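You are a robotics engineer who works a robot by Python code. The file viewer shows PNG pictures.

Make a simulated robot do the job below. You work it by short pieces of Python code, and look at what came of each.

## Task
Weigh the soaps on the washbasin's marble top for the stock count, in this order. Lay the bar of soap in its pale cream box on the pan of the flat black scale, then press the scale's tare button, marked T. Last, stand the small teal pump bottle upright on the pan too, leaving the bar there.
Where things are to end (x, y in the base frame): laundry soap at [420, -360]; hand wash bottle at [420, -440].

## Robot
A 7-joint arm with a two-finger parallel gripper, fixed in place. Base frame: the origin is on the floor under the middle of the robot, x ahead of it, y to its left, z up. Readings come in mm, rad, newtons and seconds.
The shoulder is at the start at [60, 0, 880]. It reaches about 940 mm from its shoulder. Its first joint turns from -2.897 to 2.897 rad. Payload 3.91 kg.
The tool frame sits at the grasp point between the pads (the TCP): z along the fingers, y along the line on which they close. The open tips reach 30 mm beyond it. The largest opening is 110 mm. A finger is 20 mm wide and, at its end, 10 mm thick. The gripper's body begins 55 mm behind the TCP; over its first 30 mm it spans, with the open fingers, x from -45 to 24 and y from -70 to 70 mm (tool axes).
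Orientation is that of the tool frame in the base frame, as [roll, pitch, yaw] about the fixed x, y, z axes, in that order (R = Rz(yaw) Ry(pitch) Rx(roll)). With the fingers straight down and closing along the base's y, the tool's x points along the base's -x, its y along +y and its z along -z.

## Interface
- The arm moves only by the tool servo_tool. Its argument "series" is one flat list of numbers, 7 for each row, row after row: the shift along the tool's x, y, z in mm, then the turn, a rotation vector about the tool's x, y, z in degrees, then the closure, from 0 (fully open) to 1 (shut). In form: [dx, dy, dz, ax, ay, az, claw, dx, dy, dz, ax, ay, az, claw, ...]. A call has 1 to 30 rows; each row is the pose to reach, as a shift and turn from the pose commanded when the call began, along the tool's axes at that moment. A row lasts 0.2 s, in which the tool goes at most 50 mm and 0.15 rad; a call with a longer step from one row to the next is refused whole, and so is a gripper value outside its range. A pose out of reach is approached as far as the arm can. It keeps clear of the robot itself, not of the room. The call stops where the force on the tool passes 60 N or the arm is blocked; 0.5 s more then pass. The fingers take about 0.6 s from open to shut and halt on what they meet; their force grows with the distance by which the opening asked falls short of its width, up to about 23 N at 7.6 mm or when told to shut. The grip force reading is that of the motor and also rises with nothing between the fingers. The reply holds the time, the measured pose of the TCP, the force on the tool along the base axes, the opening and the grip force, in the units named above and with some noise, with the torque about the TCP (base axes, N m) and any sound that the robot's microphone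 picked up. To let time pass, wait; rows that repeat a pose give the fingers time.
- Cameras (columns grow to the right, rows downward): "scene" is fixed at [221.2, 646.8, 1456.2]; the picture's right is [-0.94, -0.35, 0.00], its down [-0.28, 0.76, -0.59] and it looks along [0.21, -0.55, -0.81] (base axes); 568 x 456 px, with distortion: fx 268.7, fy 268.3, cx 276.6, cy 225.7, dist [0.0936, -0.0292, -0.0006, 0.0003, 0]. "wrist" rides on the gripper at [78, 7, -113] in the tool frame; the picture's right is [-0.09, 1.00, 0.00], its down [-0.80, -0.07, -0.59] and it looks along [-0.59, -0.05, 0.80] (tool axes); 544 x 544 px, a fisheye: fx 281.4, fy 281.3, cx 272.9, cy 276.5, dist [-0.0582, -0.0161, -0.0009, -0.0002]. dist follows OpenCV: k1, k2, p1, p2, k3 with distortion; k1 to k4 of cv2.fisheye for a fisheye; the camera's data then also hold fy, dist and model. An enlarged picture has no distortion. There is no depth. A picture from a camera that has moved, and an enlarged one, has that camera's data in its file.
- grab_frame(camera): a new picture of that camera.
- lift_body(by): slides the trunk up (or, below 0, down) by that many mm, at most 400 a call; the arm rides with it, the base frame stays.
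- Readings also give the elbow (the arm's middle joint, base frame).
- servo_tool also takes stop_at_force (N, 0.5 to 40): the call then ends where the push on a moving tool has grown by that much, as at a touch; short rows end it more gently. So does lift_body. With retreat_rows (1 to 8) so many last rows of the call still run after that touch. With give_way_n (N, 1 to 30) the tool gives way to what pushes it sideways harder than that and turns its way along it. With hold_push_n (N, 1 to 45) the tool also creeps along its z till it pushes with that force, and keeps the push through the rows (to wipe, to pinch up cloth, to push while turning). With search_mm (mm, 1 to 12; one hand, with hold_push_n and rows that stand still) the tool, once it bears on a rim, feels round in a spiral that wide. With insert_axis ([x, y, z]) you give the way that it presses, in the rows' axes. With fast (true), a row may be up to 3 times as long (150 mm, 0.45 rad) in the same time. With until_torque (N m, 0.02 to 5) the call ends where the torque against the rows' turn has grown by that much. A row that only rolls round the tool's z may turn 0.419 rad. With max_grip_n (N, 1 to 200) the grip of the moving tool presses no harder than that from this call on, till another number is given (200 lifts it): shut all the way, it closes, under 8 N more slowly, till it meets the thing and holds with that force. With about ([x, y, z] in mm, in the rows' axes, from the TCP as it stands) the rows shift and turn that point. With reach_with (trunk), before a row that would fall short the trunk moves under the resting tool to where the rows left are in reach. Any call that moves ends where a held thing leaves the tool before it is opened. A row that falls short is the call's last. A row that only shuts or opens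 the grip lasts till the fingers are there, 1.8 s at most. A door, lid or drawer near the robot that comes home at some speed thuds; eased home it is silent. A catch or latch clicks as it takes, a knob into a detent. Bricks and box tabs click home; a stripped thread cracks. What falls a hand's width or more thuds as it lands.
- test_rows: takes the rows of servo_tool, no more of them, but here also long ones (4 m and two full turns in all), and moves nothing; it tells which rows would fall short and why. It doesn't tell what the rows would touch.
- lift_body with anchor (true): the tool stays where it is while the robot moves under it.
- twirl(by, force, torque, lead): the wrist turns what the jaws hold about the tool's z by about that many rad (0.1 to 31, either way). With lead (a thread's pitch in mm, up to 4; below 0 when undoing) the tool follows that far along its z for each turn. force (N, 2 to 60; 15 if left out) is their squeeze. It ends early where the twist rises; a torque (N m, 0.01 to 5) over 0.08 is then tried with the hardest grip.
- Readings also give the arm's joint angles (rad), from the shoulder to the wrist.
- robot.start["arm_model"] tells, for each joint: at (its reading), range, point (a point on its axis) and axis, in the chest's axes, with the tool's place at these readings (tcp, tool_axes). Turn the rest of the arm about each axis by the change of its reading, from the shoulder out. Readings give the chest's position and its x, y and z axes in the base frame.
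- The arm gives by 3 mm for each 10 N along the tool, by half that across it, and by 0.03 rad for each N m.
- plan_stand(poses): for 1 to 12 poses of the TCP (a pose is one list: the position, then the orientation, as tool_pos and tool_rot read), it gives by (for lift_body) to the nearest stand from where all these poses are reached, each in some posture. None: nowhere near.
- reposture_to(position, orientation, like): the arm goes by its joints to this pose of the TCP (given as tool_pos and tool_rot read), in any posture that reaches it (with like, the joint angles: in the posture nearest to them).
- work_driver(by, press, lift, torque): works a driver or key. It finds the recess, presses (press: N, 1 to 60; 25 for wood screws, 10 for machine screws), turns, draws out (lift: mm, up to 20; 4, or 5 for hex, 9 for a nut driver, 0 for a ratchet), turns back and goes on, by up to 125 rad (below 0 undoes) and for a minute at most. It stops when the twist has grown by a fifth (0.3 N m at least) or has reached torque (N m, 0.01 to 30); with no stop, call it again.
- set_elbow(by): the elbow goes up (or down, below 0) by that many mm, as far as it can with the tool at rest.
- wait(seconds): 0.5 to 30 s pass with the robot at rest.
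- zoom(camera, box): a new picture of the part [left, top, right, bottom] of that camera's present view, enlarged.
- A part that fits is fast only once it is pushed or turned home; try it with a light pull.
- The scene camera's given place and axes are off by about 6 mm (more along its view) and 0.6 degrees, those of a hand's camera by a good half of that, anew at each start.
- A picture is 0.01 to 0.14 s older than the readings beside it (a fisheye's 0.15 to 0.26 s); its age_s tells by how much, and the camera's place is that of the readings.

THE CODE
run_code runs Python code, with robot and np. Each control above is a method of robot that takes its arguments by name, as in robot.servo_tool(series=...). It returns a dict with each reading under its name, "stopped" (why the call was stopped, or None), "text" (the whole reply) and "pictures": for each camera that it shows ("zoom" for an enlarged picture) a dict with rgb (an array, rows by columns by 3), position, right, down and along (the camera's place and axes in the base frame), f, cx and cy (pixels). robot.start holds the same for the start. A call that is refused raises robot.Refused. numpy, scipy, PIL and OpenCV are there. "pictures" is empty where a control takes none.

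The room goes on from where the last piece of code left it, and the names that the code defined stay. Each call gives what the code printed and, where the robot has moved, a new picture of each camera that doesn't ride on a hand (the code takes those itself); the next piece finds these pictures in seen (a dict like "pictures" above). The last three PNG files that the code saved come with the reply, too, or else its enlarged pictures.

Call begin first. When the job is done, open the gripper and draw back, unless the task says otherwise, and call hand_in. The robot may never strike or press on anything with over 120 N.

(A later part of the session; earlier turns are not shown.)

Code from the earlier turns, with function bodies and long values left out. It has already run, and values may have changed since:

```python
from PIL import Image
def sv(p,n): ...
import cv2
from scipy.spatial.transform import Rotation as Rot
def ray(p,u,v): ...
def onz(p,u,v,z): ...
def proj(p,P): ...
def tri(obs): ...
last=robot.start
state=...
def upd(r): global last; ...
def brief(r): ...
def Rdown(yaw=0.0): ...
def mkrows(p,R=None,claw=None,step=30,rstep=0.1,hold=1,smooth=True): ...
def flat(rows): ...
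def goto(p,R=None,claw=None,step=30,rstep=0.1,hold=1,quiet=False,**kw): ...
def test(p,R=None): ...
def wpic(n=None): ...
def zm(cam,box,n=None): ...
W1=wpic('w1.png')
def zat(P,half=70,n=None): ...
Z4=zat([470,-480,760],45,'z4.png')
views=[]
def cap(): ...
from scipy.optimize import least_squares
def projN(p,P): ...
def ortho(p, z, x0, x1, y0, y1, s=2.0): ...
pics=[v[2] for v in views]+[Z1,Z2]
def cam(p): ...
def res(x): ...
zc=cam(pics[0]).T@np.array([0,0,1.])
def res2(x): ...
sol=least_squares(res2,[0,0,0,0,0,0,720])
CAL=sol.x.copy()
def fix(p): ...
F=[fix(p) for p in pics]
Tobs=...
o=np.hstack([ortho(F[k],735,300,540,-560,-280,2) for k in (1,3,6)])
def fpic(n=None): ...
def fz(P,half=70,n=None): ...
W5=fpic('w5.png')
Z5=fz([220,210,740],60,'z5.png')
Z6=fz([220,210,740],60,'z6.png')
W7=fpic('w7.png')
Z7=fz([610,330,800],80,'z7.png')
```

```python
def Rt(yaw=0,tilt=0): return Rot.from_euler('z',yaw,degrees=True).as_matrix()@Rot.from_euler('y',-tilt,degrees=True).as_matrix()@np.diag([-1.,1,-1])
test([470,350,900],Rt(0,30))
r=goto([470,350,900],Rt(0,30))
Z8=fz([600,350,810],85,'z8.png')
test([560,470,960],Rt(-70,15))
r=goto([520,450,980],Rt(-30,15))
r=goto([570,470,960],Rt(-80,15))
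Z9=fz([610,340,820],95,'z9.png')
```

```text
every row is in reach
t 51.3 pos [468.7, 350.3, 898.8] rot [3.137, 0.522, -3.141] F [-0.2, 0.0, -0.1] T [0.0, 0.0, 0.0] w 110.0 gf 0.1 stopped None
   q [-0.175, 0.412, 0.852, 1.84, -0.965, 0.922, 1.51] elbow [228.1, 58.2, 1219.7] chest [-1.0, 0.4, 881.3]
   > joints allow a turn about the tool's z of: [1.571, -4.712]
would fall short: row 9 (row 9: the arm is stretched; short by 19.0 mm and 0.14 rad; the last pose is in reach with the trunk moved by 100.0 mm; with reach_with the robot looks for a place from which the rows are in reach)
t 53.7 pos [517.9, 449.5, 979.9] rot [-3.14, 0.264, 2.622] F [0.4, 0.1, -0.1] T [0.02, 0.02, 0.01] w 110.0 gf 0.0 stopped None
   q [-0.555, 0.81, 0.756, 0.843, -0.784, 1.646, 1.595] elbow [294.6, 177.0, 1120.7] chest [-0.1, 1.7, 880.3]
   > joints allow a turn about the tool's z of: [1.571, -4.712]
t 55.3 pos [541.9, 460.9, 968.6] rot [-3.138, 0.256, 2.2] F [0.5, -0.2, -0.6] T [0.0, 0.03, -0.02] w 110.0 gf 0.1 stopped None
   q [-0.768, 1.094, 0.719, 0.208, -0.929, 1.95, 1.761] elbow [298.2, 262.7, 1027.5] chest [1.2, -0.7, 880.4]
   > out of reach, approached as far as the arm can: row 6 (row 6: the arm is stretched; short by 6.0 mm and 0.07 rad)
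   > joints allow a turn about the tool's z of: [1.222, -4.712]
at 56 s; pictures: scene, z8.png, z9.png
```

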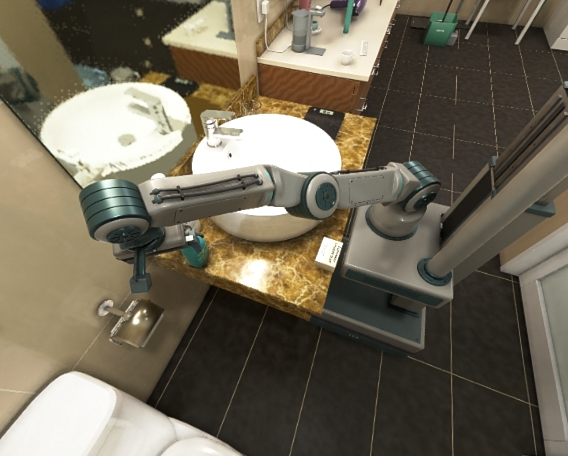

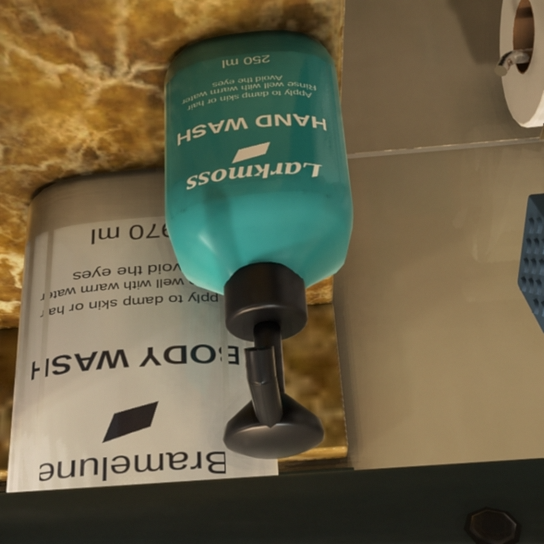

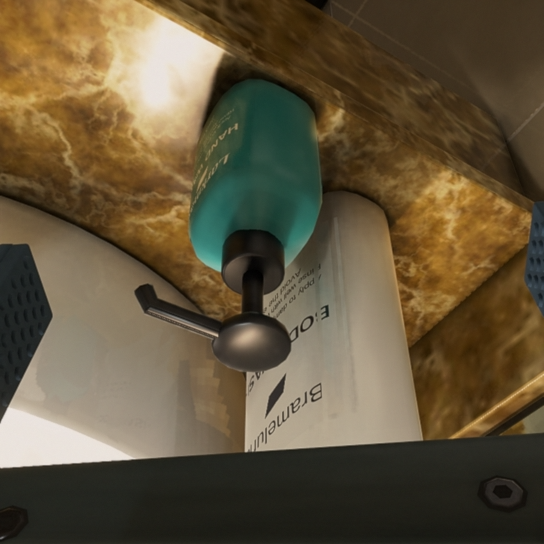

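```python
r=goto([420,330,980],Rt(0,0))
np.set_printoptions(precision=1,suppress=True)
print('soap top corners')
C=[tri([(Z5,186,282),(Z6,165,428)]),tri([(Z5,409,269),(Z6,203,121)]),tri([(Z5,418,442),(Z6,449,191)]),tri([(Z5,226,453),(Z6,375,479)])]
for c_ in C: print(c_)
for z in (750,755):
    print(z,[onz(Z5,*uv,z) for uv in [(186,282),(409,269),(418,442),(226,453)]])
    print(z,[onz(Z6,*uv,z) for uv in [(203,121),(449,191),(375,479)]])
print('base',onz(Z6,239,81,719),onz(Z6,458,147,719))
print('pump head',tri([(Z7,324,343),(Z8,273,432),(Z9,252,343)]))
print('nozzle tip',tri([(Z7,310,205),(Z8,260,352),(Z9,143,290)]))
print('collar top',tri([(Z7,323,277),(Z8,266,316),(Z9,253,272)]))
print('logo teal',tri([(Z7,313,165),(Z8,251,152)]))
print('logo white',tri([(Z7,191,409),(Z8,131,421),(Z9,276,396)]))
print('base front',onz(Z8,247,31,719),onz(Z7,315,120,719),onz(Z9,262,80,719))
print('white base',onz(Z8,100,176,719),onz(Z9,345,192,719))
```

```text
t 58.5 pos [420.0, 327.4, 982.1] rot [3.141, 0.009, -3.137] F [-0.3, 0.8, 0.3] T [0.04, -0.01, -0.01] w 110.0 gf 0.0 stopped None
   q [0.08, 0.48, 1.166, 1.553, -0.452, 1.4, 1.117] elbow [251.2, 21.7, 1210.9] chest [1.1, -0.9, 879.9]
   > joints allow a turn about the tool's z of: [2.094, -4.538]
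soap top corners
(array([190.5, 167. , 752.4]), [0.4, 0.4])
(array([194.9, 257. , 754. ]), [0.4, 0.4])
(array([254.6, 253.5, 749.2]), [0.4, 0.4])
(array([250.8, 164.2, 751.5]), [0.2, 0.2])
750 [array([190.7, 166.1, 750. ]), array([194.9, 256.7, 750. ]), array([254.9, 253.5, 750. ]), array([251.1, 163.7, 750. ])]
750 [array([193.7, 255.7, 750. ]), array([254.2, 254. , 750. ]), array([250.6, 163.3, 750. ])]
755 [array([191.2, 167.7, 755. ]), array([195.4, 256.9, 755. ]), array([254.4, 253.7, 755. ]), array([250.7, 165.3, 755. ])]
755 [array([194.8, 257.5, 755. ]), array([254.1, 255.8, 755. ]), array([250.7, 166.8, 755. ])]
base [195.1 257.2 719. ] [254.1 255.  719. ]
pump head (array([594.4, 350.9, 869.1]), [0.5, 0.4, 0.4])
nozzle tip (array([545.3, 350.3, 862.3]), [0.4, 1.0, 0.8])
collar top (array([593.3, 351.3, 826.6]), [1.0, 0.5, 0.8])
logo teal (array([566.6, 350.4, 777.1]), [0.2, 0.2])
logo white (array([639.4, 293.8, 843.8]), [0.2, 0.1, 0.2])
base front [568.7 351.6 719. ] [568.4 352.1 719. ] [582. 381. 719.]
white base [644.4 277.1 719. ] [659.2 344.1 719. ]
at 58 s; pictures: scene
```

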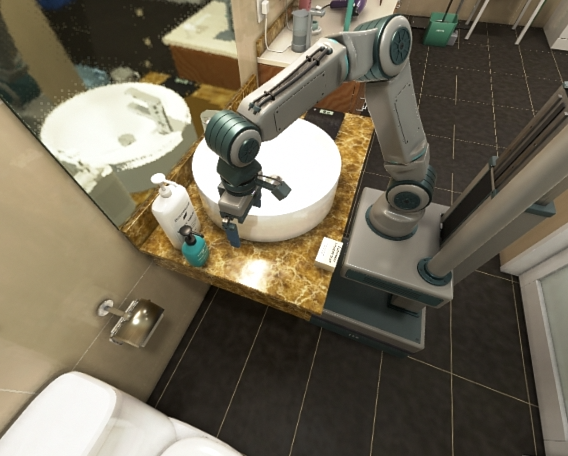

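```python
SB=zm('scene',[180,100,370,260])
def grid(o,x0,x1,y0,y1,s):
    o=o.copy()
    for x in range(int(np.ceil(x0/50)*50),x1,50):
        v=int((x1-x)*s); cv2.line(o,(0,v),(o.shape[1],v),(0,120,255),1); cv2.putText(o,str(x),(2,v-2),0,0.4,(255,0,0),1)
    for y in range(int(np.ceil(y0/50)*50),y1,50):
        u=int((y1-y)*s); cv2.line(o,(u,0),(u,o.shape[0]),(0,120,255),1); cv2.putText(o,str(y),(u+2,12),0,0.4,(255,0,0),1)
    return o
bx=(150,750,-350,350)
ims=[]
for z in (840,860):
    ims.append(np.hstack([grid(ortho(p,z,*bx,s=0.9),*bx,0.9) for p in (W5,W7,fix(W1))]))
Image.fromarray(np.vstack(ims)).save('o.png')
```

```text
at 58 s; pictures: o.png
```

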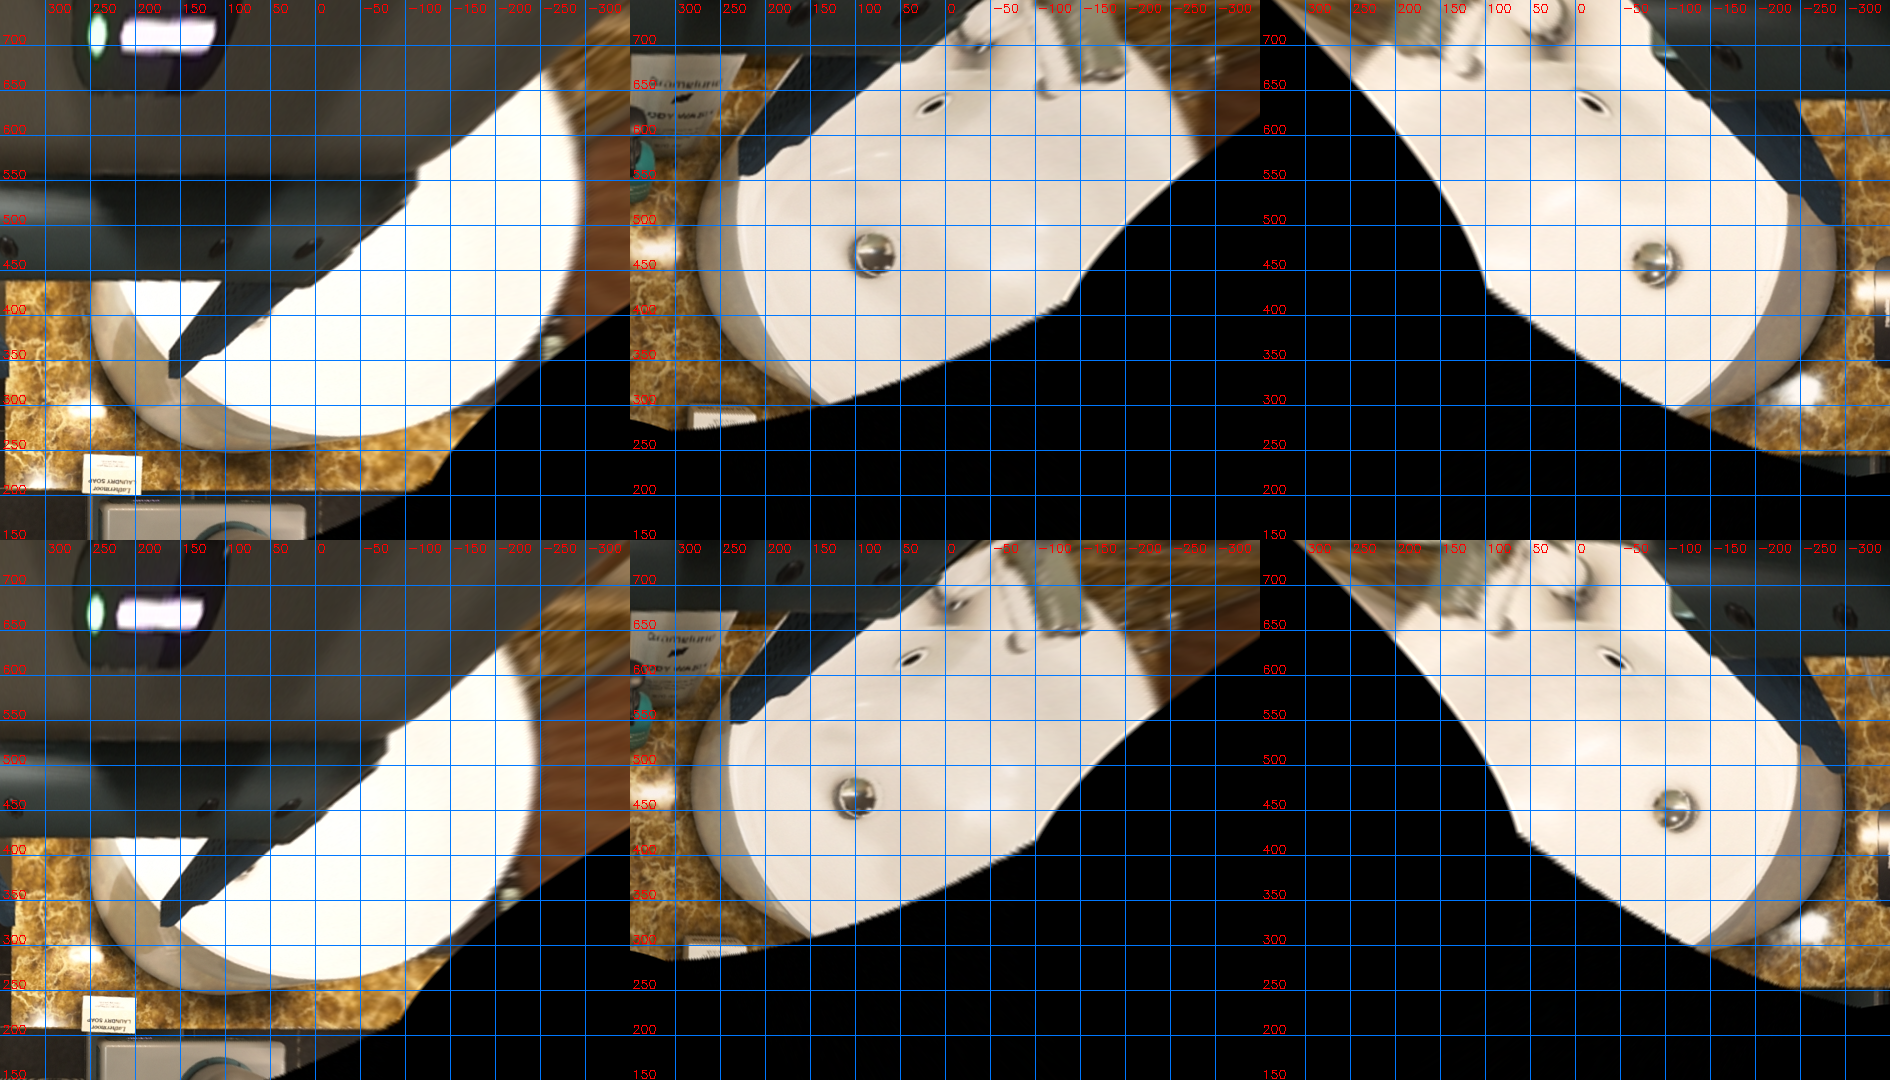

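```python
r0,p0,_=views[0]; p0=fix(p0)
R0=Rot.from_euler('xyz',r0['tool_rot']).as_matrix(); t0=np.array(r0['tool_pos'])
def toolray(u,v):
    o,d=ray(p0,u,v); return R0.T@(o-t0),R0.T@d
for uv in [(65,425),(483,410),(68,368),(460,350),(82,362),(458,343),(95,314),(448,296)]:
    o,d=toolray(*uv); print(uv,[o+d*(x-o[0])/d[0] for x in (24,30)])
for uv in [(163,234),(174,233),(181,260),(365,217),(378,217),(362,243)]:
    o,d=toolray(*uv); print(uv,o+d*(30-o[2])/d[2])
Rs=Rdown(87.4)
test([222.7,210.3,920],Rs)
r=goto([222.7,210.3,920],Rs,rstep=0.12)
test([222.7,210.3,755],Rs)
W10=fpic('w10.png')
```

```text
(65, 425) [array([  24. ,  -48.7, -100.6]), array([  30. ,  -42. , -102.1])]
(483, 410) [array([ 24. ,  48.2, -99.7]), array([  30. ,   43.2, -101.4])]
(68, 368) [array([ 24. , -56.1, -82. ]), array([ 30. , -48.5, -85.8])]
(460, 350) [array([ 24. ,  48.6, -81.4]), array([ 30. ,  43.6, -85.3])]
(82, 362) [array([ 24. , -50.9, -79. ]), array([ 30. , -44. , -83.1])]
(458, 343) [array([ 24. ,  49. , -79.1]), array([ 30. ,  44. , -83.3])]
(95, 314) [array([ 24. , -56. , -58.7]), array([ 30. , -48.4, -65.3])]
(448, 296) [array([ 24. ,  54.6, -61.6]), array([ 30. ,  48.9, -67.9])]
(163, 234) [  7.1 -64.7  30. ]
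(174, 233) [  6.7 -57.3  30. ]
(181, 260) [-12.7 -57.8  30. ]
(365, 217) [ 6.5 55.7 30. ]
(378, 217) [ 6.3 64.  30. ]
(362, 243) [-11.  55.  30.]
every row is in reach
t 61.8 pos [221.7, 210.4, 918.8] rot [3.139, -0.004, -1.616] F [-0.7, 0.6, 1.1] T [-0.02, 0.0, 0.0] w 110.0 gf 0.0 stopped None
   q [0.784, 0.674, 2.162, 2.323, -0.565, 1.29, 0.148] elbow [235.9, -136.9, 1191.3] chest [1.1, -0.9, 880.1]
   > joints allow a turn about the tool's z of: [3.316, -3.84]
would fall short: row 4 (row 4: joint 4 at its end (1 is at the shoulder); short by 11.0 mm and 0.0 rad; the last pose is in reach with the trunk moved by -50.0 mm; with reach_with the robot looks for a place from which the rows are in reach)
at 62 s; pictures: scene, w10.png
```

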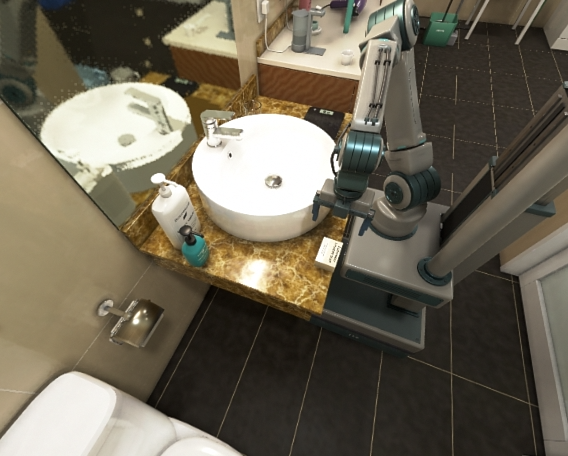

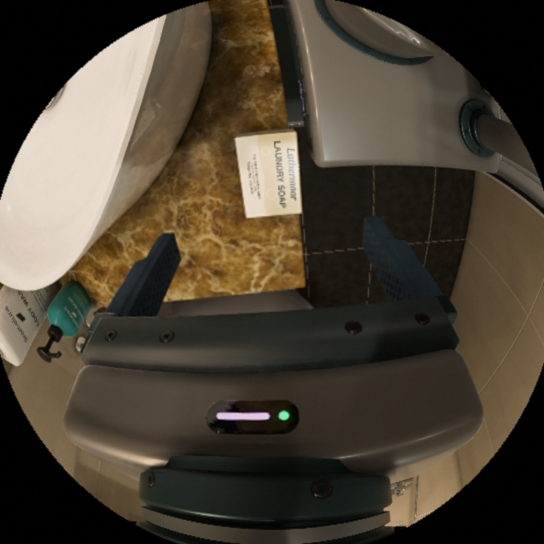

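```python
r=robot.lift_body(by=-110,anchor=True,stop_at_force=15); upd(r); brief(r)
r=robot.set_elbow(by=60); upd(r); brief(r)
test([222.7,210.3,755],Rs)
W10=fpic('w10.png')
```

```text
t 69.6 pos [222.0, 210.6, 918.8] rot [3.136, -0.003, -1.617] F [0.6, 1.6, -0.6] T [-0.02, 0.01, 0.02] w 110.0 gf 0.2 stopped None
   q [0.81, 0.674, 2.328, 2.059, -0.464, 1.585, 0.113] elbow [230.1, -137.4, 1084.2] chest [0.1, 0.9, 772.4]
t 71.0 pos [221.9, 210.7, 918.7] rot [3.136, -0.003, -1.619] F [0.2, 0.6, -0.2] T [-0.01, -0.01, -0.02] w 110.0 gf 0.0 stopped None
   q [1.363, 0.422, 2.548, 2.054, -0.229, 1.452, -0.267] elbow [109.4, -120.3, 1128.2] chest [0.3, -0.4, 770.6]
every row is in reach
at 72 s; pictures: scene, w10.png
```

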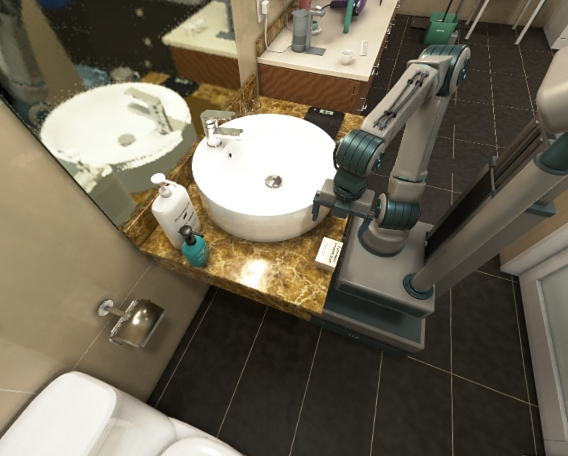

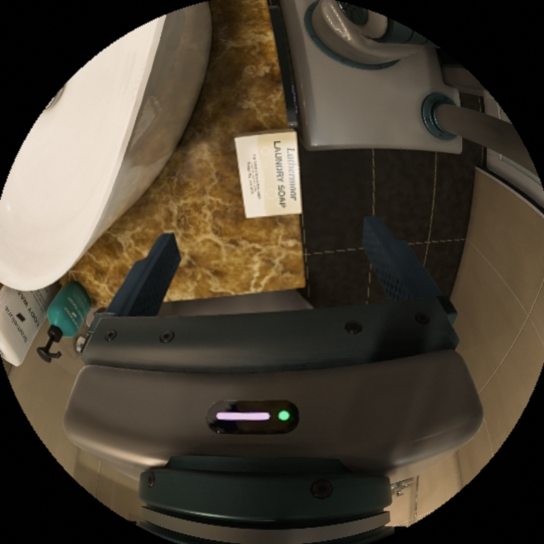

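```python
r=goto([222.7,210.3,805],Rs,claw=0.18,step=25,stop_at_force=8)
Z11=fz([222,210,752],100,'z11.png')
W11=fpic('w11.png')
for c_ in C: print(proj(Z11,c_[0]))
```

```text
t 76.5 pos [222.9, 209.4, 803.9] rot [-3.141, 0.001, -1.618] F [0.7, -0.1, 0.4] T [0.02, 0.01, -0.01] w 90.1 gf 0.1 stopped None
   q [1.121, 0.443, 2.293, 2.334, -0.365, 1.138, -0.141] elbow [146.4, -113.8, 1123.1] chest [-0.4, -0.1, 769.6]
   > joints allow a turn about the tool's z of: [3.316, -3.84]
[369.6 119.3]
[368.5 425.2]
[186.3 428.7]
[122.4 143.3]
at 78 s; pictures: scene, z11.png, w11.png
```

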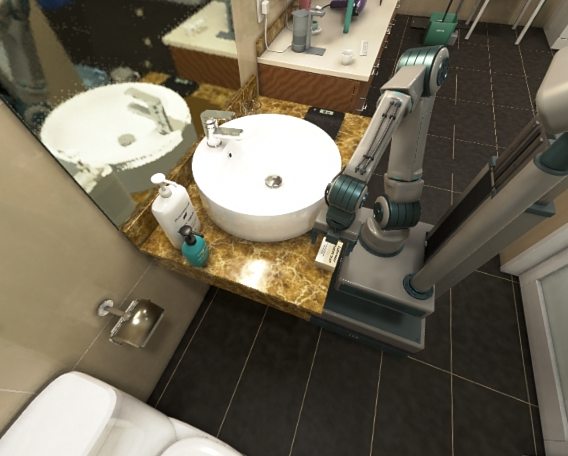

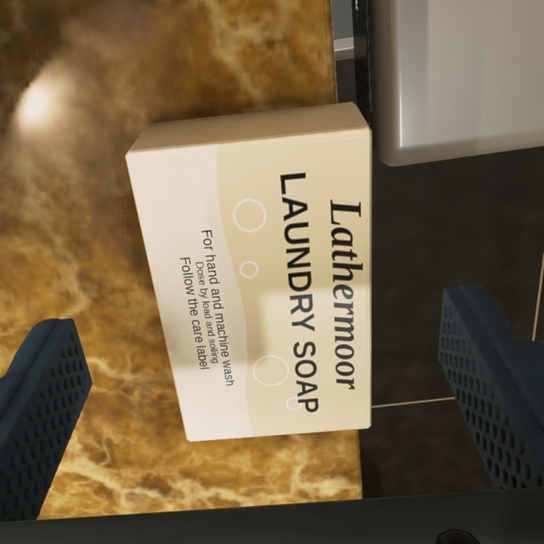

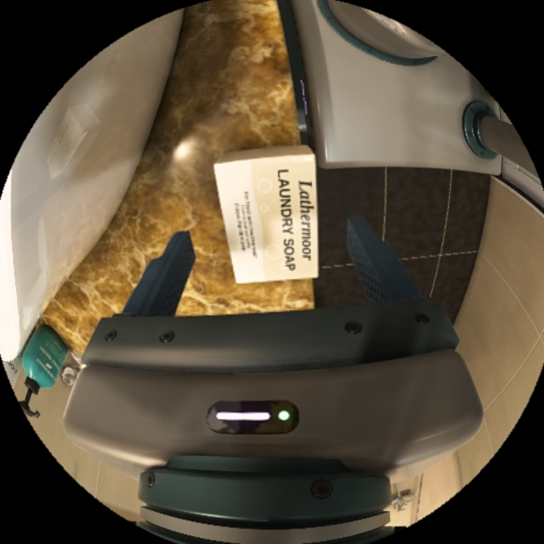

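```python
cs=np.array([onz(Z11,*uv,752) for uv in [(371,126),(371,427),(187,441),(126,154)]]); print(cs,cs.mean(0))
print(tri([(Z11,371,427),(Z5,409,269),(Z6,203,121)]),tri([(Z11,126,154),(Z5,226,453),(Z6,375,479)]))
cc=cs.mean(0)
r=goto([cc[0],cc[1],757],Rs,step=10,stop_at_force=5)
W12=fpic('w12.png')
```

```text
[[190.2 168.6 752. ]
 [194.  259.3 752. ]
 [254.7 256.6 752. ]
 [250.5 166.7 752. ]] [222.4 212.8 752. ]
(array([194.8, 257.1, 754.7]), [0.5, 0.6, 0.2]) (array([250.5, 165.8, 754.2]), [0.6, 0.8, 0.4])
t 79.9 pos [225.4, 214.1, 756.5] rot [-3.141, 0.001, -1.618] F [0.4, 0.5, 0.1] T [-0.02, -0.03, 0.03] w 90.1 gf 0.1 stopped None
   q [1.075, 0.347, 2.169, 2.419, -0.354, 0.955, -0.19] elbow [140.9, -82.0, 1137.1] chest [-0.4, -0.1, 769.6]
   > joints allow a turn about the tool's z of: [3.316, -3.84]
at 80 s; pictures: scene, w12.png
```

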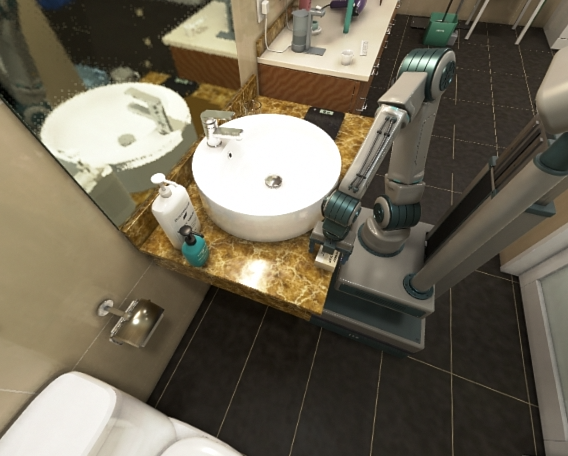

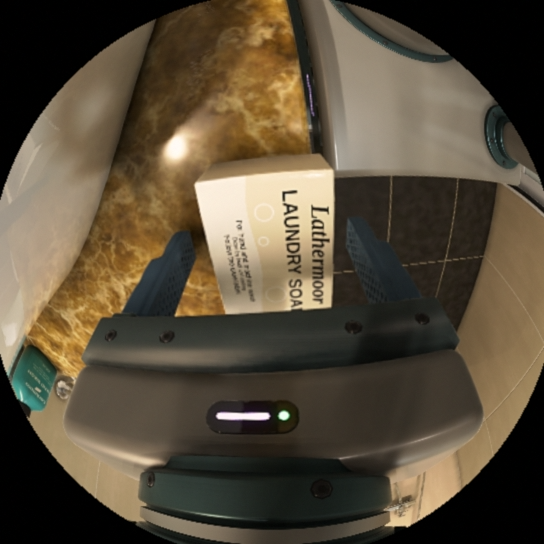

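```python
print([onz(W12,*uv,754) for uv in [(195,181),(333,169)]])
r=goto([222.5,211.5,756.5],Rs,step=10)
def grip(c,n=3,**kw):
    r=robot.servo_tool(series=flat([[0,0,0,0,0,0,c]]*n),**kw); state['claw']=c; brief(r)
    global last; last=r
    return r
r=grip(1.0,6,max_grip_n=16)
W13=fpic('w13.png')
```

```text
[array([250.6, 165.7, 754. ]), array([191.2, 169. , 754. ])]
t 80.9 pos [220.3, 210.8, 756.3] rot [-3.138, -0.002, -1.609] F [-0.9, 0.3, -0.2] T [0.06, 0.02, 0.02] w 90.1 gf 0.0 stopped None
   q [1.08, 0.361, 2.187, 2.429, -0.361, 0.958, -0.18] elbow [142.8, -85.9, 1131.2] chest [-0.4, -0.3, 769.6]
   > joints allow a turn about the tool's z of: [3.316, -3.84]
t 83.3 pos [220.4, 211.2, 756.1] rot [-3.138, -0.004, -1.609] F [0.0, 0.0, 0.3] T [-0.03, 0.01, 0.0] w 59.8 gf 14.1 stopped None
   q [1.079, 0.36, 2.185, 2.429, -0.361, 0.958, -0.18] elbow [139.6, -88.5, 1134.4] chest [-0.4, -0.1, 769.6]
   > mean force: [0.16, -0.28, 0.24]
   > joints allow a turn about the tool's z of: [3.316, -3.84]
at 84 s; pictures: scene, w13.png
```

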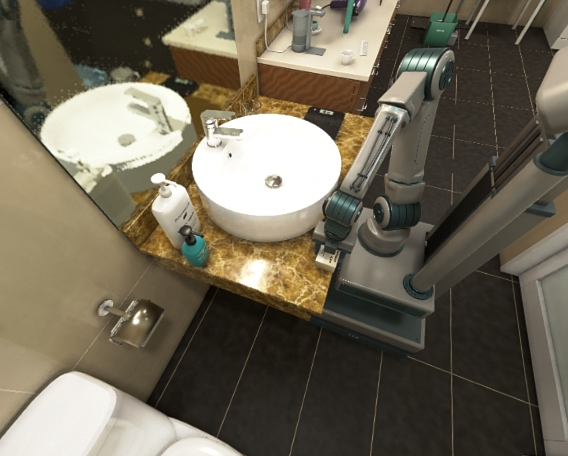

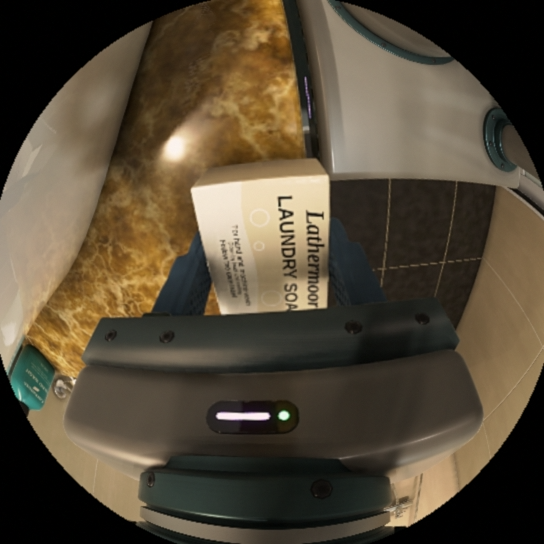

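```python
r=goto([222.5,211.5,790],Rs,step=12)
r=goto([235,225,950],Rs,step=25)
r=robot.wait(seconds=1); brief(r)
W14=fpic('w14.png')
test([400,100,950],Rdown(60))
```

```text
t 85.2 pos [220.6, 211.0, 790.1] rot [-3.138, -0.004, -1.609] F [-0.4, 0.1, -2.3] T [0.0, 0.01, 0.02] w 59.8 gf 13.7 stopped None
   q [1.122, 0.415, 2.279, 2.365, -0.358, 1.086, -0.159] elbow [143.5, -103.4, 1125.7] chest [-0.4, -0.1, 769.4]
   > joints allow a turn about the tool's z of: [3.316, -3.84]
t 87.5 pos [233.9, 225.6, 950.1] rot [-3.138, -0.004, -1.609] F [-0.3, 0.0, -1.4] T [0.0, 0.0, -0.02] w 59.8 gf 14.0 stopped None
   q [1.115, 0.447, 2.407, 1.93, -0.297, 1.555, -0.185] elbow [142.8, -111.8, 1127.2] chest [-0.4, -0.1, 769.7]
   > joints allow a turn about the tool's z of: [3.316, -3.491]
t 88.5 pos [233.9, 225.6, 950.0] rot [-3.138, -0.004, -1.609] F [-0.2, -1.4, -2.1] T [0.01, 0.0, -0.01] w 59.8 gf 13.8 stopped None
   q [1.115, 0.447, 2.407, 1.93, -0.297, 1.553, -0.185] elbow [142.8, -111.8, 1127.2] chest [-0.4, -0.1, 769.7]
   > mean force: [0.07, -0.07, -1.94]
every row is in reach
at 89 s; pictures: scene, w14.png
```

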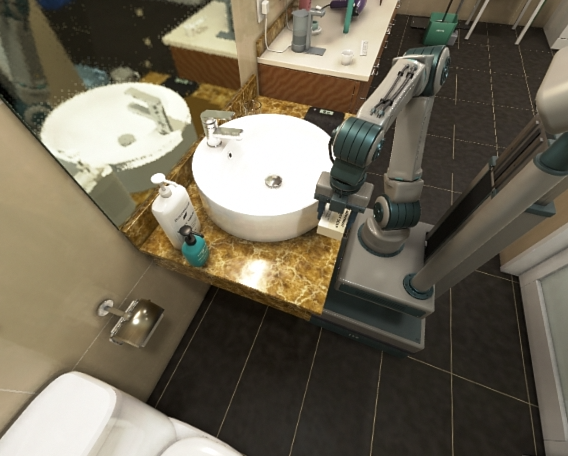

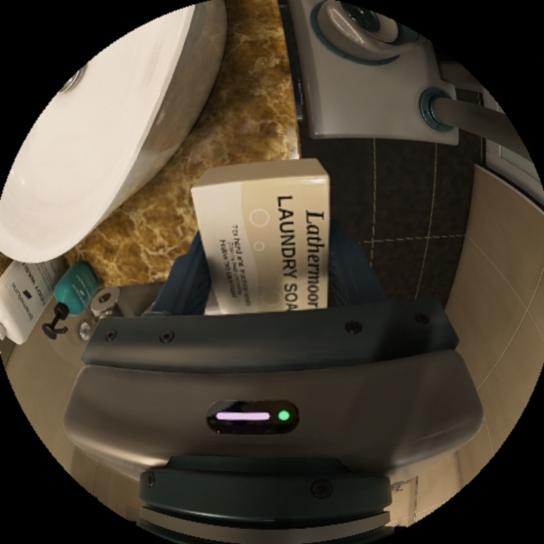

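```python
r=goto([400,150,960],Rdown(65),step=30)
if not r['stopped']:
    test([420,-100,960],Rdown(30))
    print(robot.test_rows(series=flat(mkrows([420,-100,960],Rdown(30)))).keys())
```

```text
t 91.3 pos [397.4, 149.8, 960.5] rot [-3.141, 0.003, -2.002] F [0.1, 0.5, -1.6] T [-0.02, 0.03, -0.02] w 59.8 gf 13.9 stopped None
   q [1.107, 0.368, 1.901, 1.691, -0.347, 1.573, -0.325] elbow [148.9, -95.9, 1128.9] chest [-0.4, -0.1, 769.4]
   > joints allow a turn about the tool's z of: [3.665, -3.316]
every row is in reach
dict_keys(['stopped', 'text', 'every row is in reach', 'pictures'])
at 91 s; pictures: scene
```

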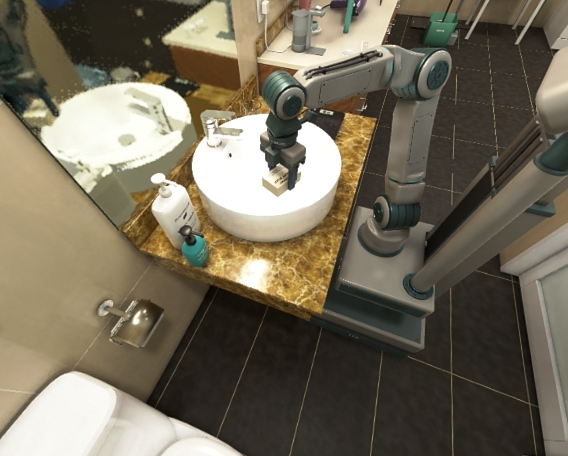

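```python
r=goto([420,-100,960],Rdown(30))
if not r['stopped']:
    t=test([420,-360,950],Rdown(0))
    if t.get('every row is in reach') is not None or 'every row is in reach' in t['text']:
        r=goto([420,-360,950],Rdown(0))
        test([420,-360,775],Rdown(0))
W15=fpic('w15.png')
```

```text
t 93.9 pos [422.2, -98.5, 960.2] rot [-3.133, -0.001, -2.617] F [-0.6, 0.1, -1.8] T [-0.03, -0.02, 0.0] w 59.8 gf 13.3 stopped None
   q [1.614, 0.555, 1.936, 1.682, -0.527, 1.662, -0.197] elbow [85.3, -187.8, 1101.2] chest [-0.3, -0.3, 770.0]
   > joints allow a turn about the tool's z of: [3.665, -3.142]
every row is in reach
t 96.8 pos [416.9, -360.0, 949.1] rot [3.138, -0.005, -3.139] F [-0.9, -0.1, -1.8] T [0.02, -0.02, -0.01] w 59.8 gf 14.2 stopped None
   q [1.564, 0.717, 1.511, 1.241, -0.733, 1.785, -0.258] elbow [100.6, -247.5, 1054.2] chest [-0.3, -0.3, 769.9]
   > joints allow a turn about the tool's z of: [3.665, -2.793]
every row is in reach
at 97 s; pictures: scene, w15.png
```

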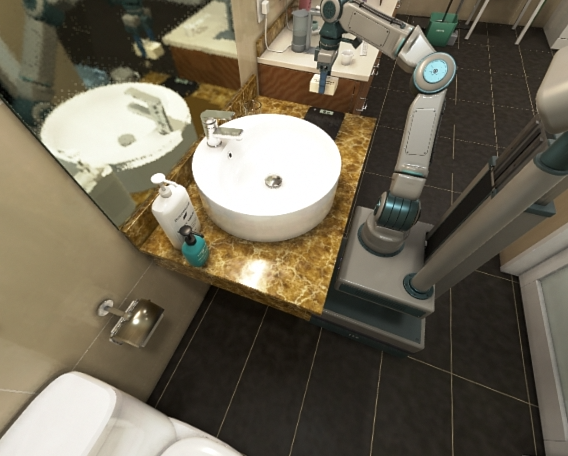

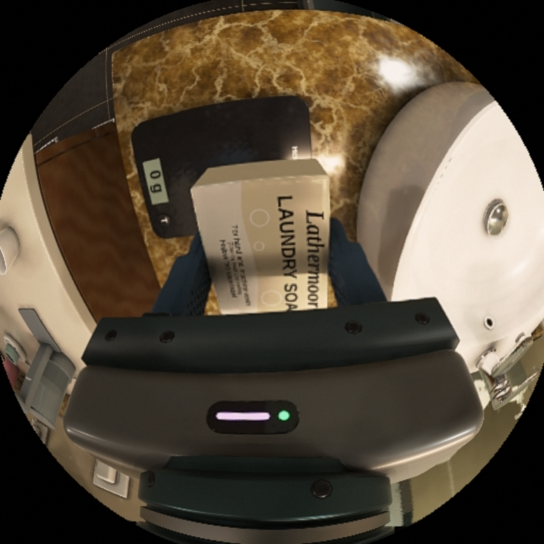

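```python
r=robot.set_elbow(by=50); upd(r); brief(r)
r=goto([420,-360,860],Rdown(0),step=25)
r=goto([420,-360,792],Rdown(0),step=20,stop_at_force=6)
def settle(p,R,tol=1.2,n=3):
    for i in range(n):
        r=robot.wait(seconds=0.5); m=np.array(r['tool_pos']); e=np.array(p)-m
        Rm=Rot.from_euler('xyz',r['tool_rot']).as_matrix(); ev=Rot.from_matrix(Rm.T@R).as_rotvec()
        if np.linalg.norm(e)<tol and np.linalg.norm(ev)<0.008: break
        r=robot.servo_tool(series=flat([list(Rm.T@e*0.7)+list(np.degrees(ev)*0.7)+[state['claw']]]*2))
    upd(r); brief(r); return r
r=settle([420,-360,792],Rdown(0))
W16=fpic('w16.png')
```

```text
t 98.7 pos [417.2, -360.2, 949.5] rot [3.137, -0.005, -3.139] F [-1.0, 0.0, -1.5] T [-0.01, -0.03, 0.05] w 59.8 gf 13.6 stopped None
   q [1.398, 0.457, 0.958, 1.239, -0.37, 1.63, -0.515] elbow [123.7, -180.0, 1100.3] chest [-0.2, -0.1, 770.8]
t 100.3 pos [420.2, -359.2, 860.5] rot [3.14, 0.004, 3.134] F [0.1, -0.5, -1.6] T [0.05, 0.02, -0.01] w 59.8 gf 13.6 stopped None
   q [1.431, 0.463, 0.922, 1.494, -0.37, 1.367, -0.48] elbow [120.0, -183.9, 1101.3] chest [-0.3, 0.0, 770.8]
   > joints allow a turn about the tool's z of: [3.665, -2.967]
t 103.4 pos [421.4, -360.4, 791.8] rot [3.14, 0.004, 3.134] F [0.6, 0.2, -1.3] T [-0.01, 0.01, 0.01] w 59.8 gf 13.8 stopped None
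   q [1.424, 0.518, 0.895, 1.62, -0.424, 1.208, -0.433] elbow [118.1, -203.1, 1086.8] chest [0.3, -0.1, 769.5]
   > joints allow a turn about the tool's z of: [3.84, -3.142]
t 105.1 pos [419.8, -359.9, 792.1] rot [-3.14, -0.003, -3.141] F [-0.2, -0.2, -2.2] T [0.01, 0.0, 0.02] w 59.8 gf 14.4 stopped None
   q [1.426, 0.517, 0.895, 1.623, -0.428, 1.21, -0.438] elbow [116.9, -200.2, 1087.1] chest [0.3, -0.1, 769.5]
   > mean force: [0.06, -0.14, -1.98]
at 106 s; pictures: scene, w16.png
```

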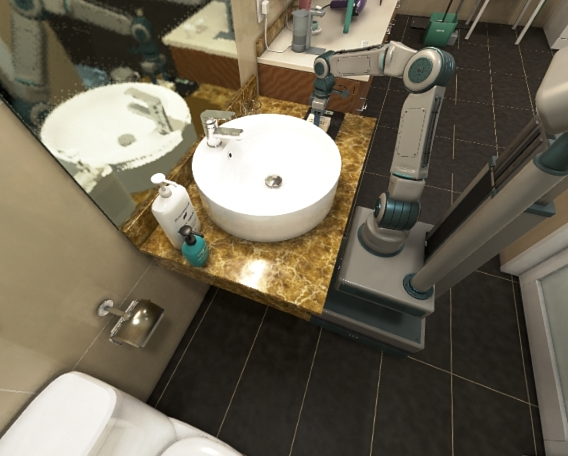

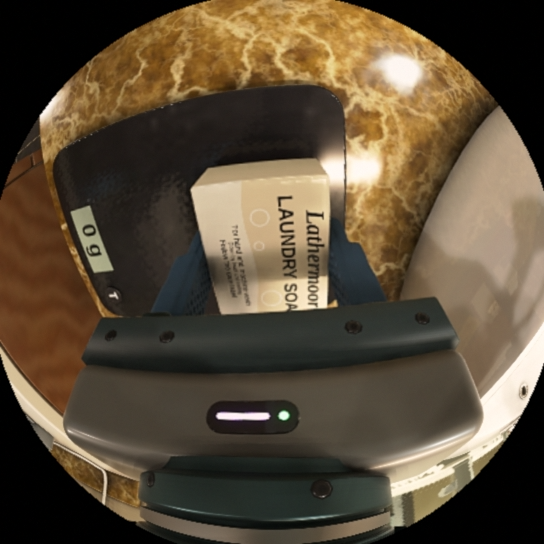

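```python
def creep(dz,step=1.2,f=3,**kw):
    # straight down in base frame
    n=int(np.ceil(abs(dz)/step)); d=state['R'].T@np.array([0,0,-dz])
    rows=[list(d*(i+1)/n)+[0,0,0,state['claw']] for i in range(n)]
    r=robot.servo_tool(series=flat(rows),stop_at_force=f,**kw); upd(r); brief(r); return r
r=creep(22,1.0,2.5)
r=robot.wait(seconds=1); brief(r)
W17=fpic('w17.png')
```

```text
t 110.3 pos [420.0, -360.2, 775.0] rot [-3.14, -0.003, -3.141] F [0.3, -1.0, -2.1] T [-0.04, -0.01, 0.0] w 59.8 gf 13.8 stopped stopped in row 21: the force on the tool changed by as much as was asked; the commanded pose now lies on the row's line, as far along as the tool got
   q [1.415, 0.531, 0.878, 1.653, -0.44, 1.168, -0.428] elbow [121.4, -209.7, 1085.1] chest [0.3, -0.1, 769.5]
   > joints allow a turn about the tool's z of: [3.84, -3.142]
   > stopped in row 21: the force on the tool changed by as much as was asked; the commanded pose now lies on the row's line, as far along as the tool got
t 111.3 pos [420.0, -360.2, 775.1] rot [-3.14, -0.003, -3.141] F [-0.1, -0.1, -2.1] T [-0.02, 0.01, 0.01] w 59.8 gf 14.1 stopped None
   q [1.415, 0.531, 0.878, 1.653, -0.44, 1.168, -0.428] elbow [121.4, -209.7, 1085.1] chest [0.3, -0.1, 769.5]
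   > mean force: [0.21, -0.23, -1.78]
at 112 s; pictures: scene, w17.png
```

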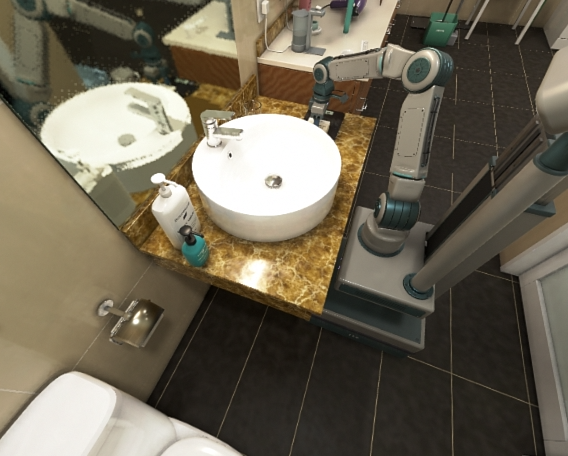

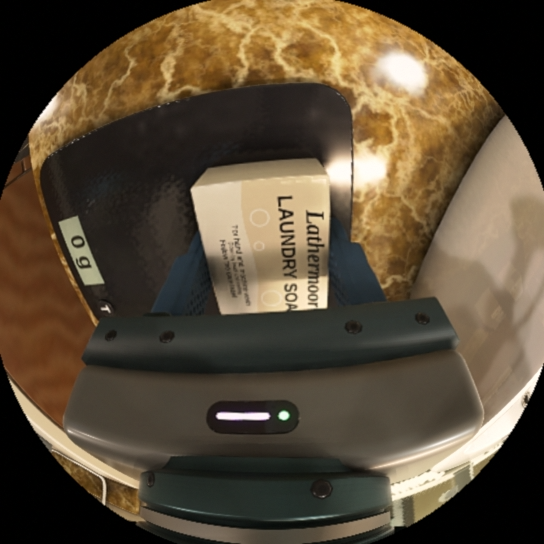

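```python
def nudge(dz):
    d=state['R'].T@np.array([0,0,-dz])
    robot.servo_tool(series=flat([list(d)+[0,0,0,state['claw']]]))
    r=robot.wait(seconds=1); upd(r)
    import re
    f=np.array(eval(re.search(r'mean force: (\[.*?\])',r['text']).group(1)))
    print(r['tool_pos'],f); return f
for i in range(8):
    f=nudge(0.6)
    if f[2]>-0.4: break
W17=fpic('w17.png')
```

```text
[419.9, -360.6, 773.7] [-0.  -0.7 -0.1]
at 114 s; pictures: scene, w17.png
```

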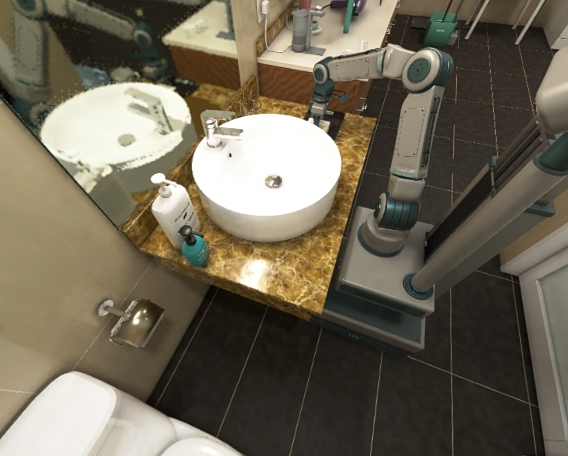

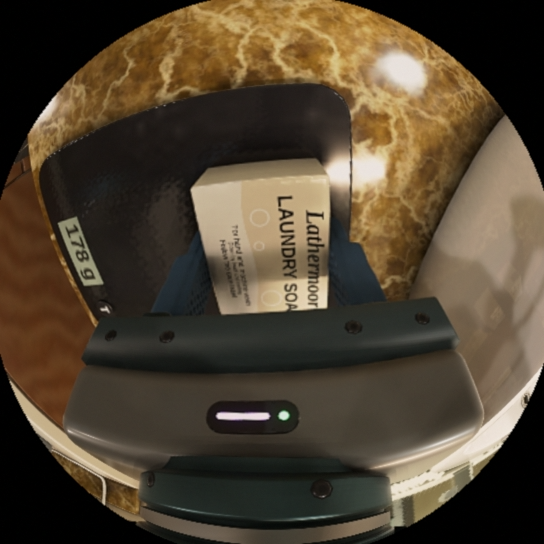

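```python
r=grip(0.2,4)
r=goto([420,-360,870],Rdown(0),step=20)
Z18=fz([420,-430,745],120,'z18.png')
r=goto([472,-506,830],Rdown(0),claw=1.0,step=25)
r=settle([472,-506,830],Rdown(0))
Z19=fz([472,-506,760],60,'z19.png')
W19=fpic('w19.png')
```

```text
t 115.0 pos [419.9, -360.6, 773.6] rot [-3.14, -0.001, -3.141] F [0.0, -0.3, 0.1] T [-0.02, -0.02, 0.02] w 88.0 gf 0.1 stopped None
   q [1.417, 0.531, 0.88, 1.656, -0.44, 1.166, -0.428] elbow [121.7, -205.4, 1081.9] chest [0.2, -0.1, 769.5]
   > mean force: [0.22, -0.05, -0.35]
   > joints allow a turn about the tool's z of: [3.84, -3.142]
t 116.8 pos [419.2, -359.8, 867.8] rot [-3.14, -0.003, -3.141] F [-0.3, 0.6, 0.1] T [0.02, 0.0, 0.0] w 88.0 gf 0.0 stopped None
   q [1.412, 0.45, 0.899, 1.471, -0.356, 1.389, -0.499] elbow [119.3, -179.8, 1102.1] chest [0.2, -0.1, 769.5]
   > joints allow a turn about the tool's z of: [3.665, -2.967]
t 120.0 pos [470.6, -504.2, 828.2] rot [3.141, -0.001, -3.14] F [0.5, -0.5, -0.6] T [-0.03, 0.02, 0.02] w 4.0 gf 0.1 stopped None
   q [1.168, 0.885, 0.75, 0.803, -0.557, 1.604, -0.656] elbow [206.2, -276.4, 987.2] chest [-0.7, 1.4, 770.0]
   > joints allow a turn about the tool's z of: [3.84, -2.443]
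t 121.8 pos [472.3, -505.8, 831.1] rot [3.141, -0.001, -3.14] F [-0.2, -0.1, 0.1] T [-0.01, 0.0, 0.04] w 0.1 gf 13.8 stopped None
   q [1.155, 0.894, 0.747, 0.773, -0.559, 1.62, -0.661] elbow [213.7, -275.5, 987.4] chest [-0.7, 1.4, 770.0]
   > mean force: [0.08, 0.04, -0.31]
at 123 s; pictures: scene, z18.png, z19.png, w19.png
```

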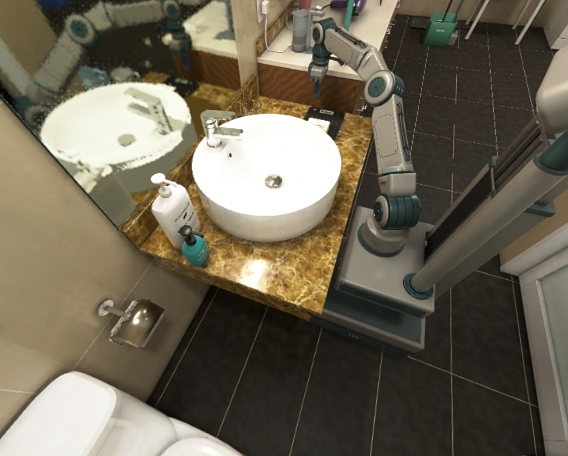

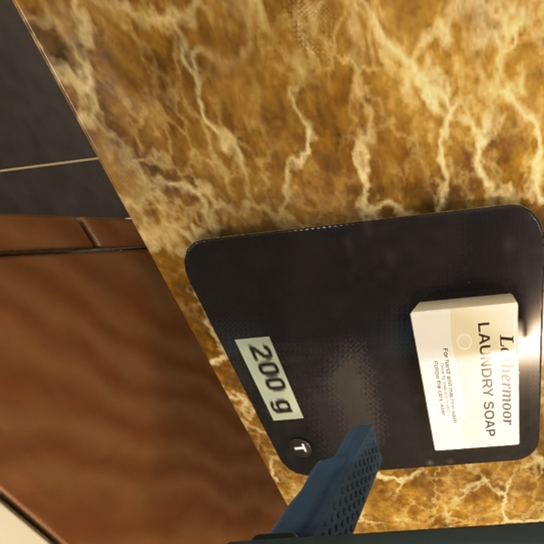

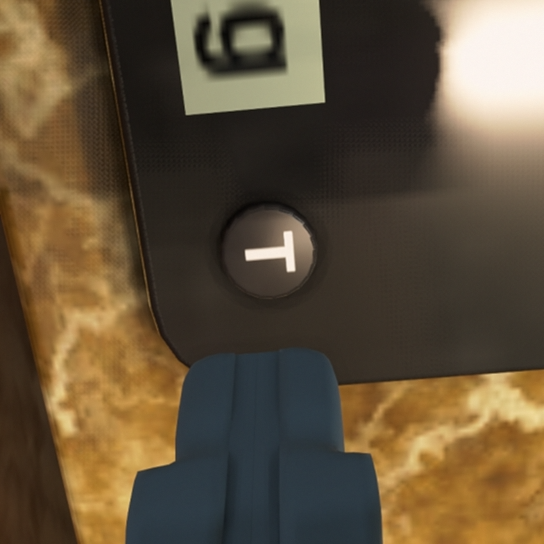

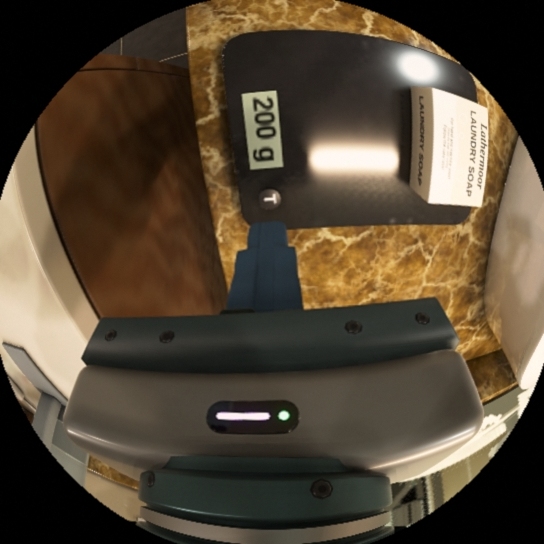

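```python
print(onz(Z19,268,251,740), tri(Tobs+[(Z19,268,251),(Z18,300,448)]))
Rm=Rot.from_euler('xyz',last['tool_rot']).as_matrix()
for uv in [(195,358),(325,349),(259,351)]:
    print(onz(Z19,*uv,last['tool_pos'][2]-30))
print('soap',[onz(Z18,*uv,772) for uv in [(410,312),(518,303),(519,445),(435,450)]])
r=goto([472,-506,782],Rdown(0),step=15,stop_at_force=4)
r=settle([472,-506,782],Rdown(0))
Z20=fz([472,-506,745],60,'z20.png')
```

```text
[ 473.  -505.3  740. ] (array([ 471.7, -505.7,  741.2]), [0.1, 1.2, 0.8, 1.4, 1.6, 0.6, 0.2, 1.4, 0.2, 1.0, 0.7])
[ 464.4 -514.   801.1]
[ 464.7 -496.3  801.1]
[ 464.1 -505.2  801.1]
soap [array([ 376.2, -390.8,  772. ]), array([ 377.2, -330.3,  772. ]), array([ 467.6, -331. ,  772. ]), array([ 466.2, -391.1,  772. ])]
t 125.2 pos [471.4, -506.6, 780.5] rot [3.141, -0.001, -3.14] F [-0.2, 0.3, -0.8] T [-0.01, 0.01, 0.0] w 0.1 gf 14.1 stopped None
   q [1.206, 0.908, 0.768, 0.923, -0.581, 1.491, -0.618] elbow [196.0, -287.6, 983.4] chest [-0.6, 1.3, 770.3]
   > joints allow a turn about the tool's z of: [3.84, -2.443]
t 128.4 pos [472.1, -507.1, 780.7] rot [3.14, 0.001, -3.141] F [-0.3, 0.1, -0.4] T [-0.04, 0.0, 0.02] w 0.1 gf 14.3 stopped None
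   q [1.204, 0.909, 0.768, 0.92, -0.581, 1.492, -0.62] elbow [195.4, -286.5, 980.4] chest [-0.7, 1.3, 770.3]
   > joints allow a turn about the tool's z of: [4.014, -2.443]
at 129 s; pictures: scene, z20.png
```

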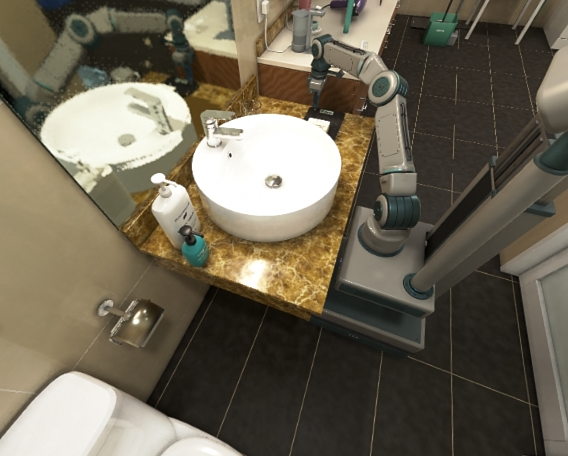

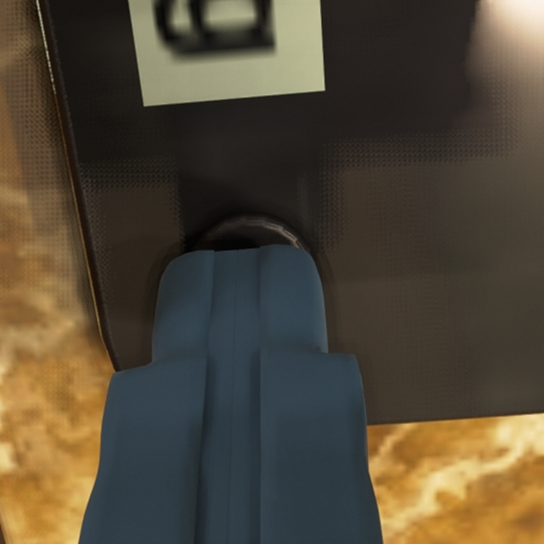

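```python
rows=[[0,0,z,0,0,0,1] for z in np.arange(1,16.1,1.0)]+[[0,0,-8,0,0,0,1],[0,0,-25,0,0,0,1]]
r=robot.servo_tool(series=flat(rows),stop_at_force=4,retreat_rows=2); upd(r); brief(r)
r=robot.wait(seconds=1.5); brief(r)
W21=fpic('w21.png')
```

```text
t 133.5 pos [473.5, -507.4, 808.2] rot [3.14, 0.001, -3.139] F [-1.0, 0.0, -0.4] T [0.0, 0.02, 0.02] w 0.1 gf 13.9 stopped None
   q [1.176, 0.901, 0.756, 0.84, -0.565, 1.56, -0.644] elbow [204.1, -281.5, 987.5] chest [-0.7, 1.3, 770.3]
   > joints allow a turn about the tool's z of: [3.84, -2.443]
   > a touch in row 16; it went on from row 17
   > heard: click
t 135.0 pos [473.5, -507.3, 808.0] rot [3.14, 0.001, -3.139] F [-0.4, 0.6, 0.3] T [0.0, 0.02, 0.02] w 0.1 gf 14.5 stopped None
   q [1.176, 0.901, 0.754, 0.84, -0.565, 1.56, -0.642] elbow [204.1, -281.5, 987.5] chest [-0.7, 1.4, 770.3]
   > mean force: [0.05, 0.02, 0.15]
at 135 s; pictures: scene, w21.png
```

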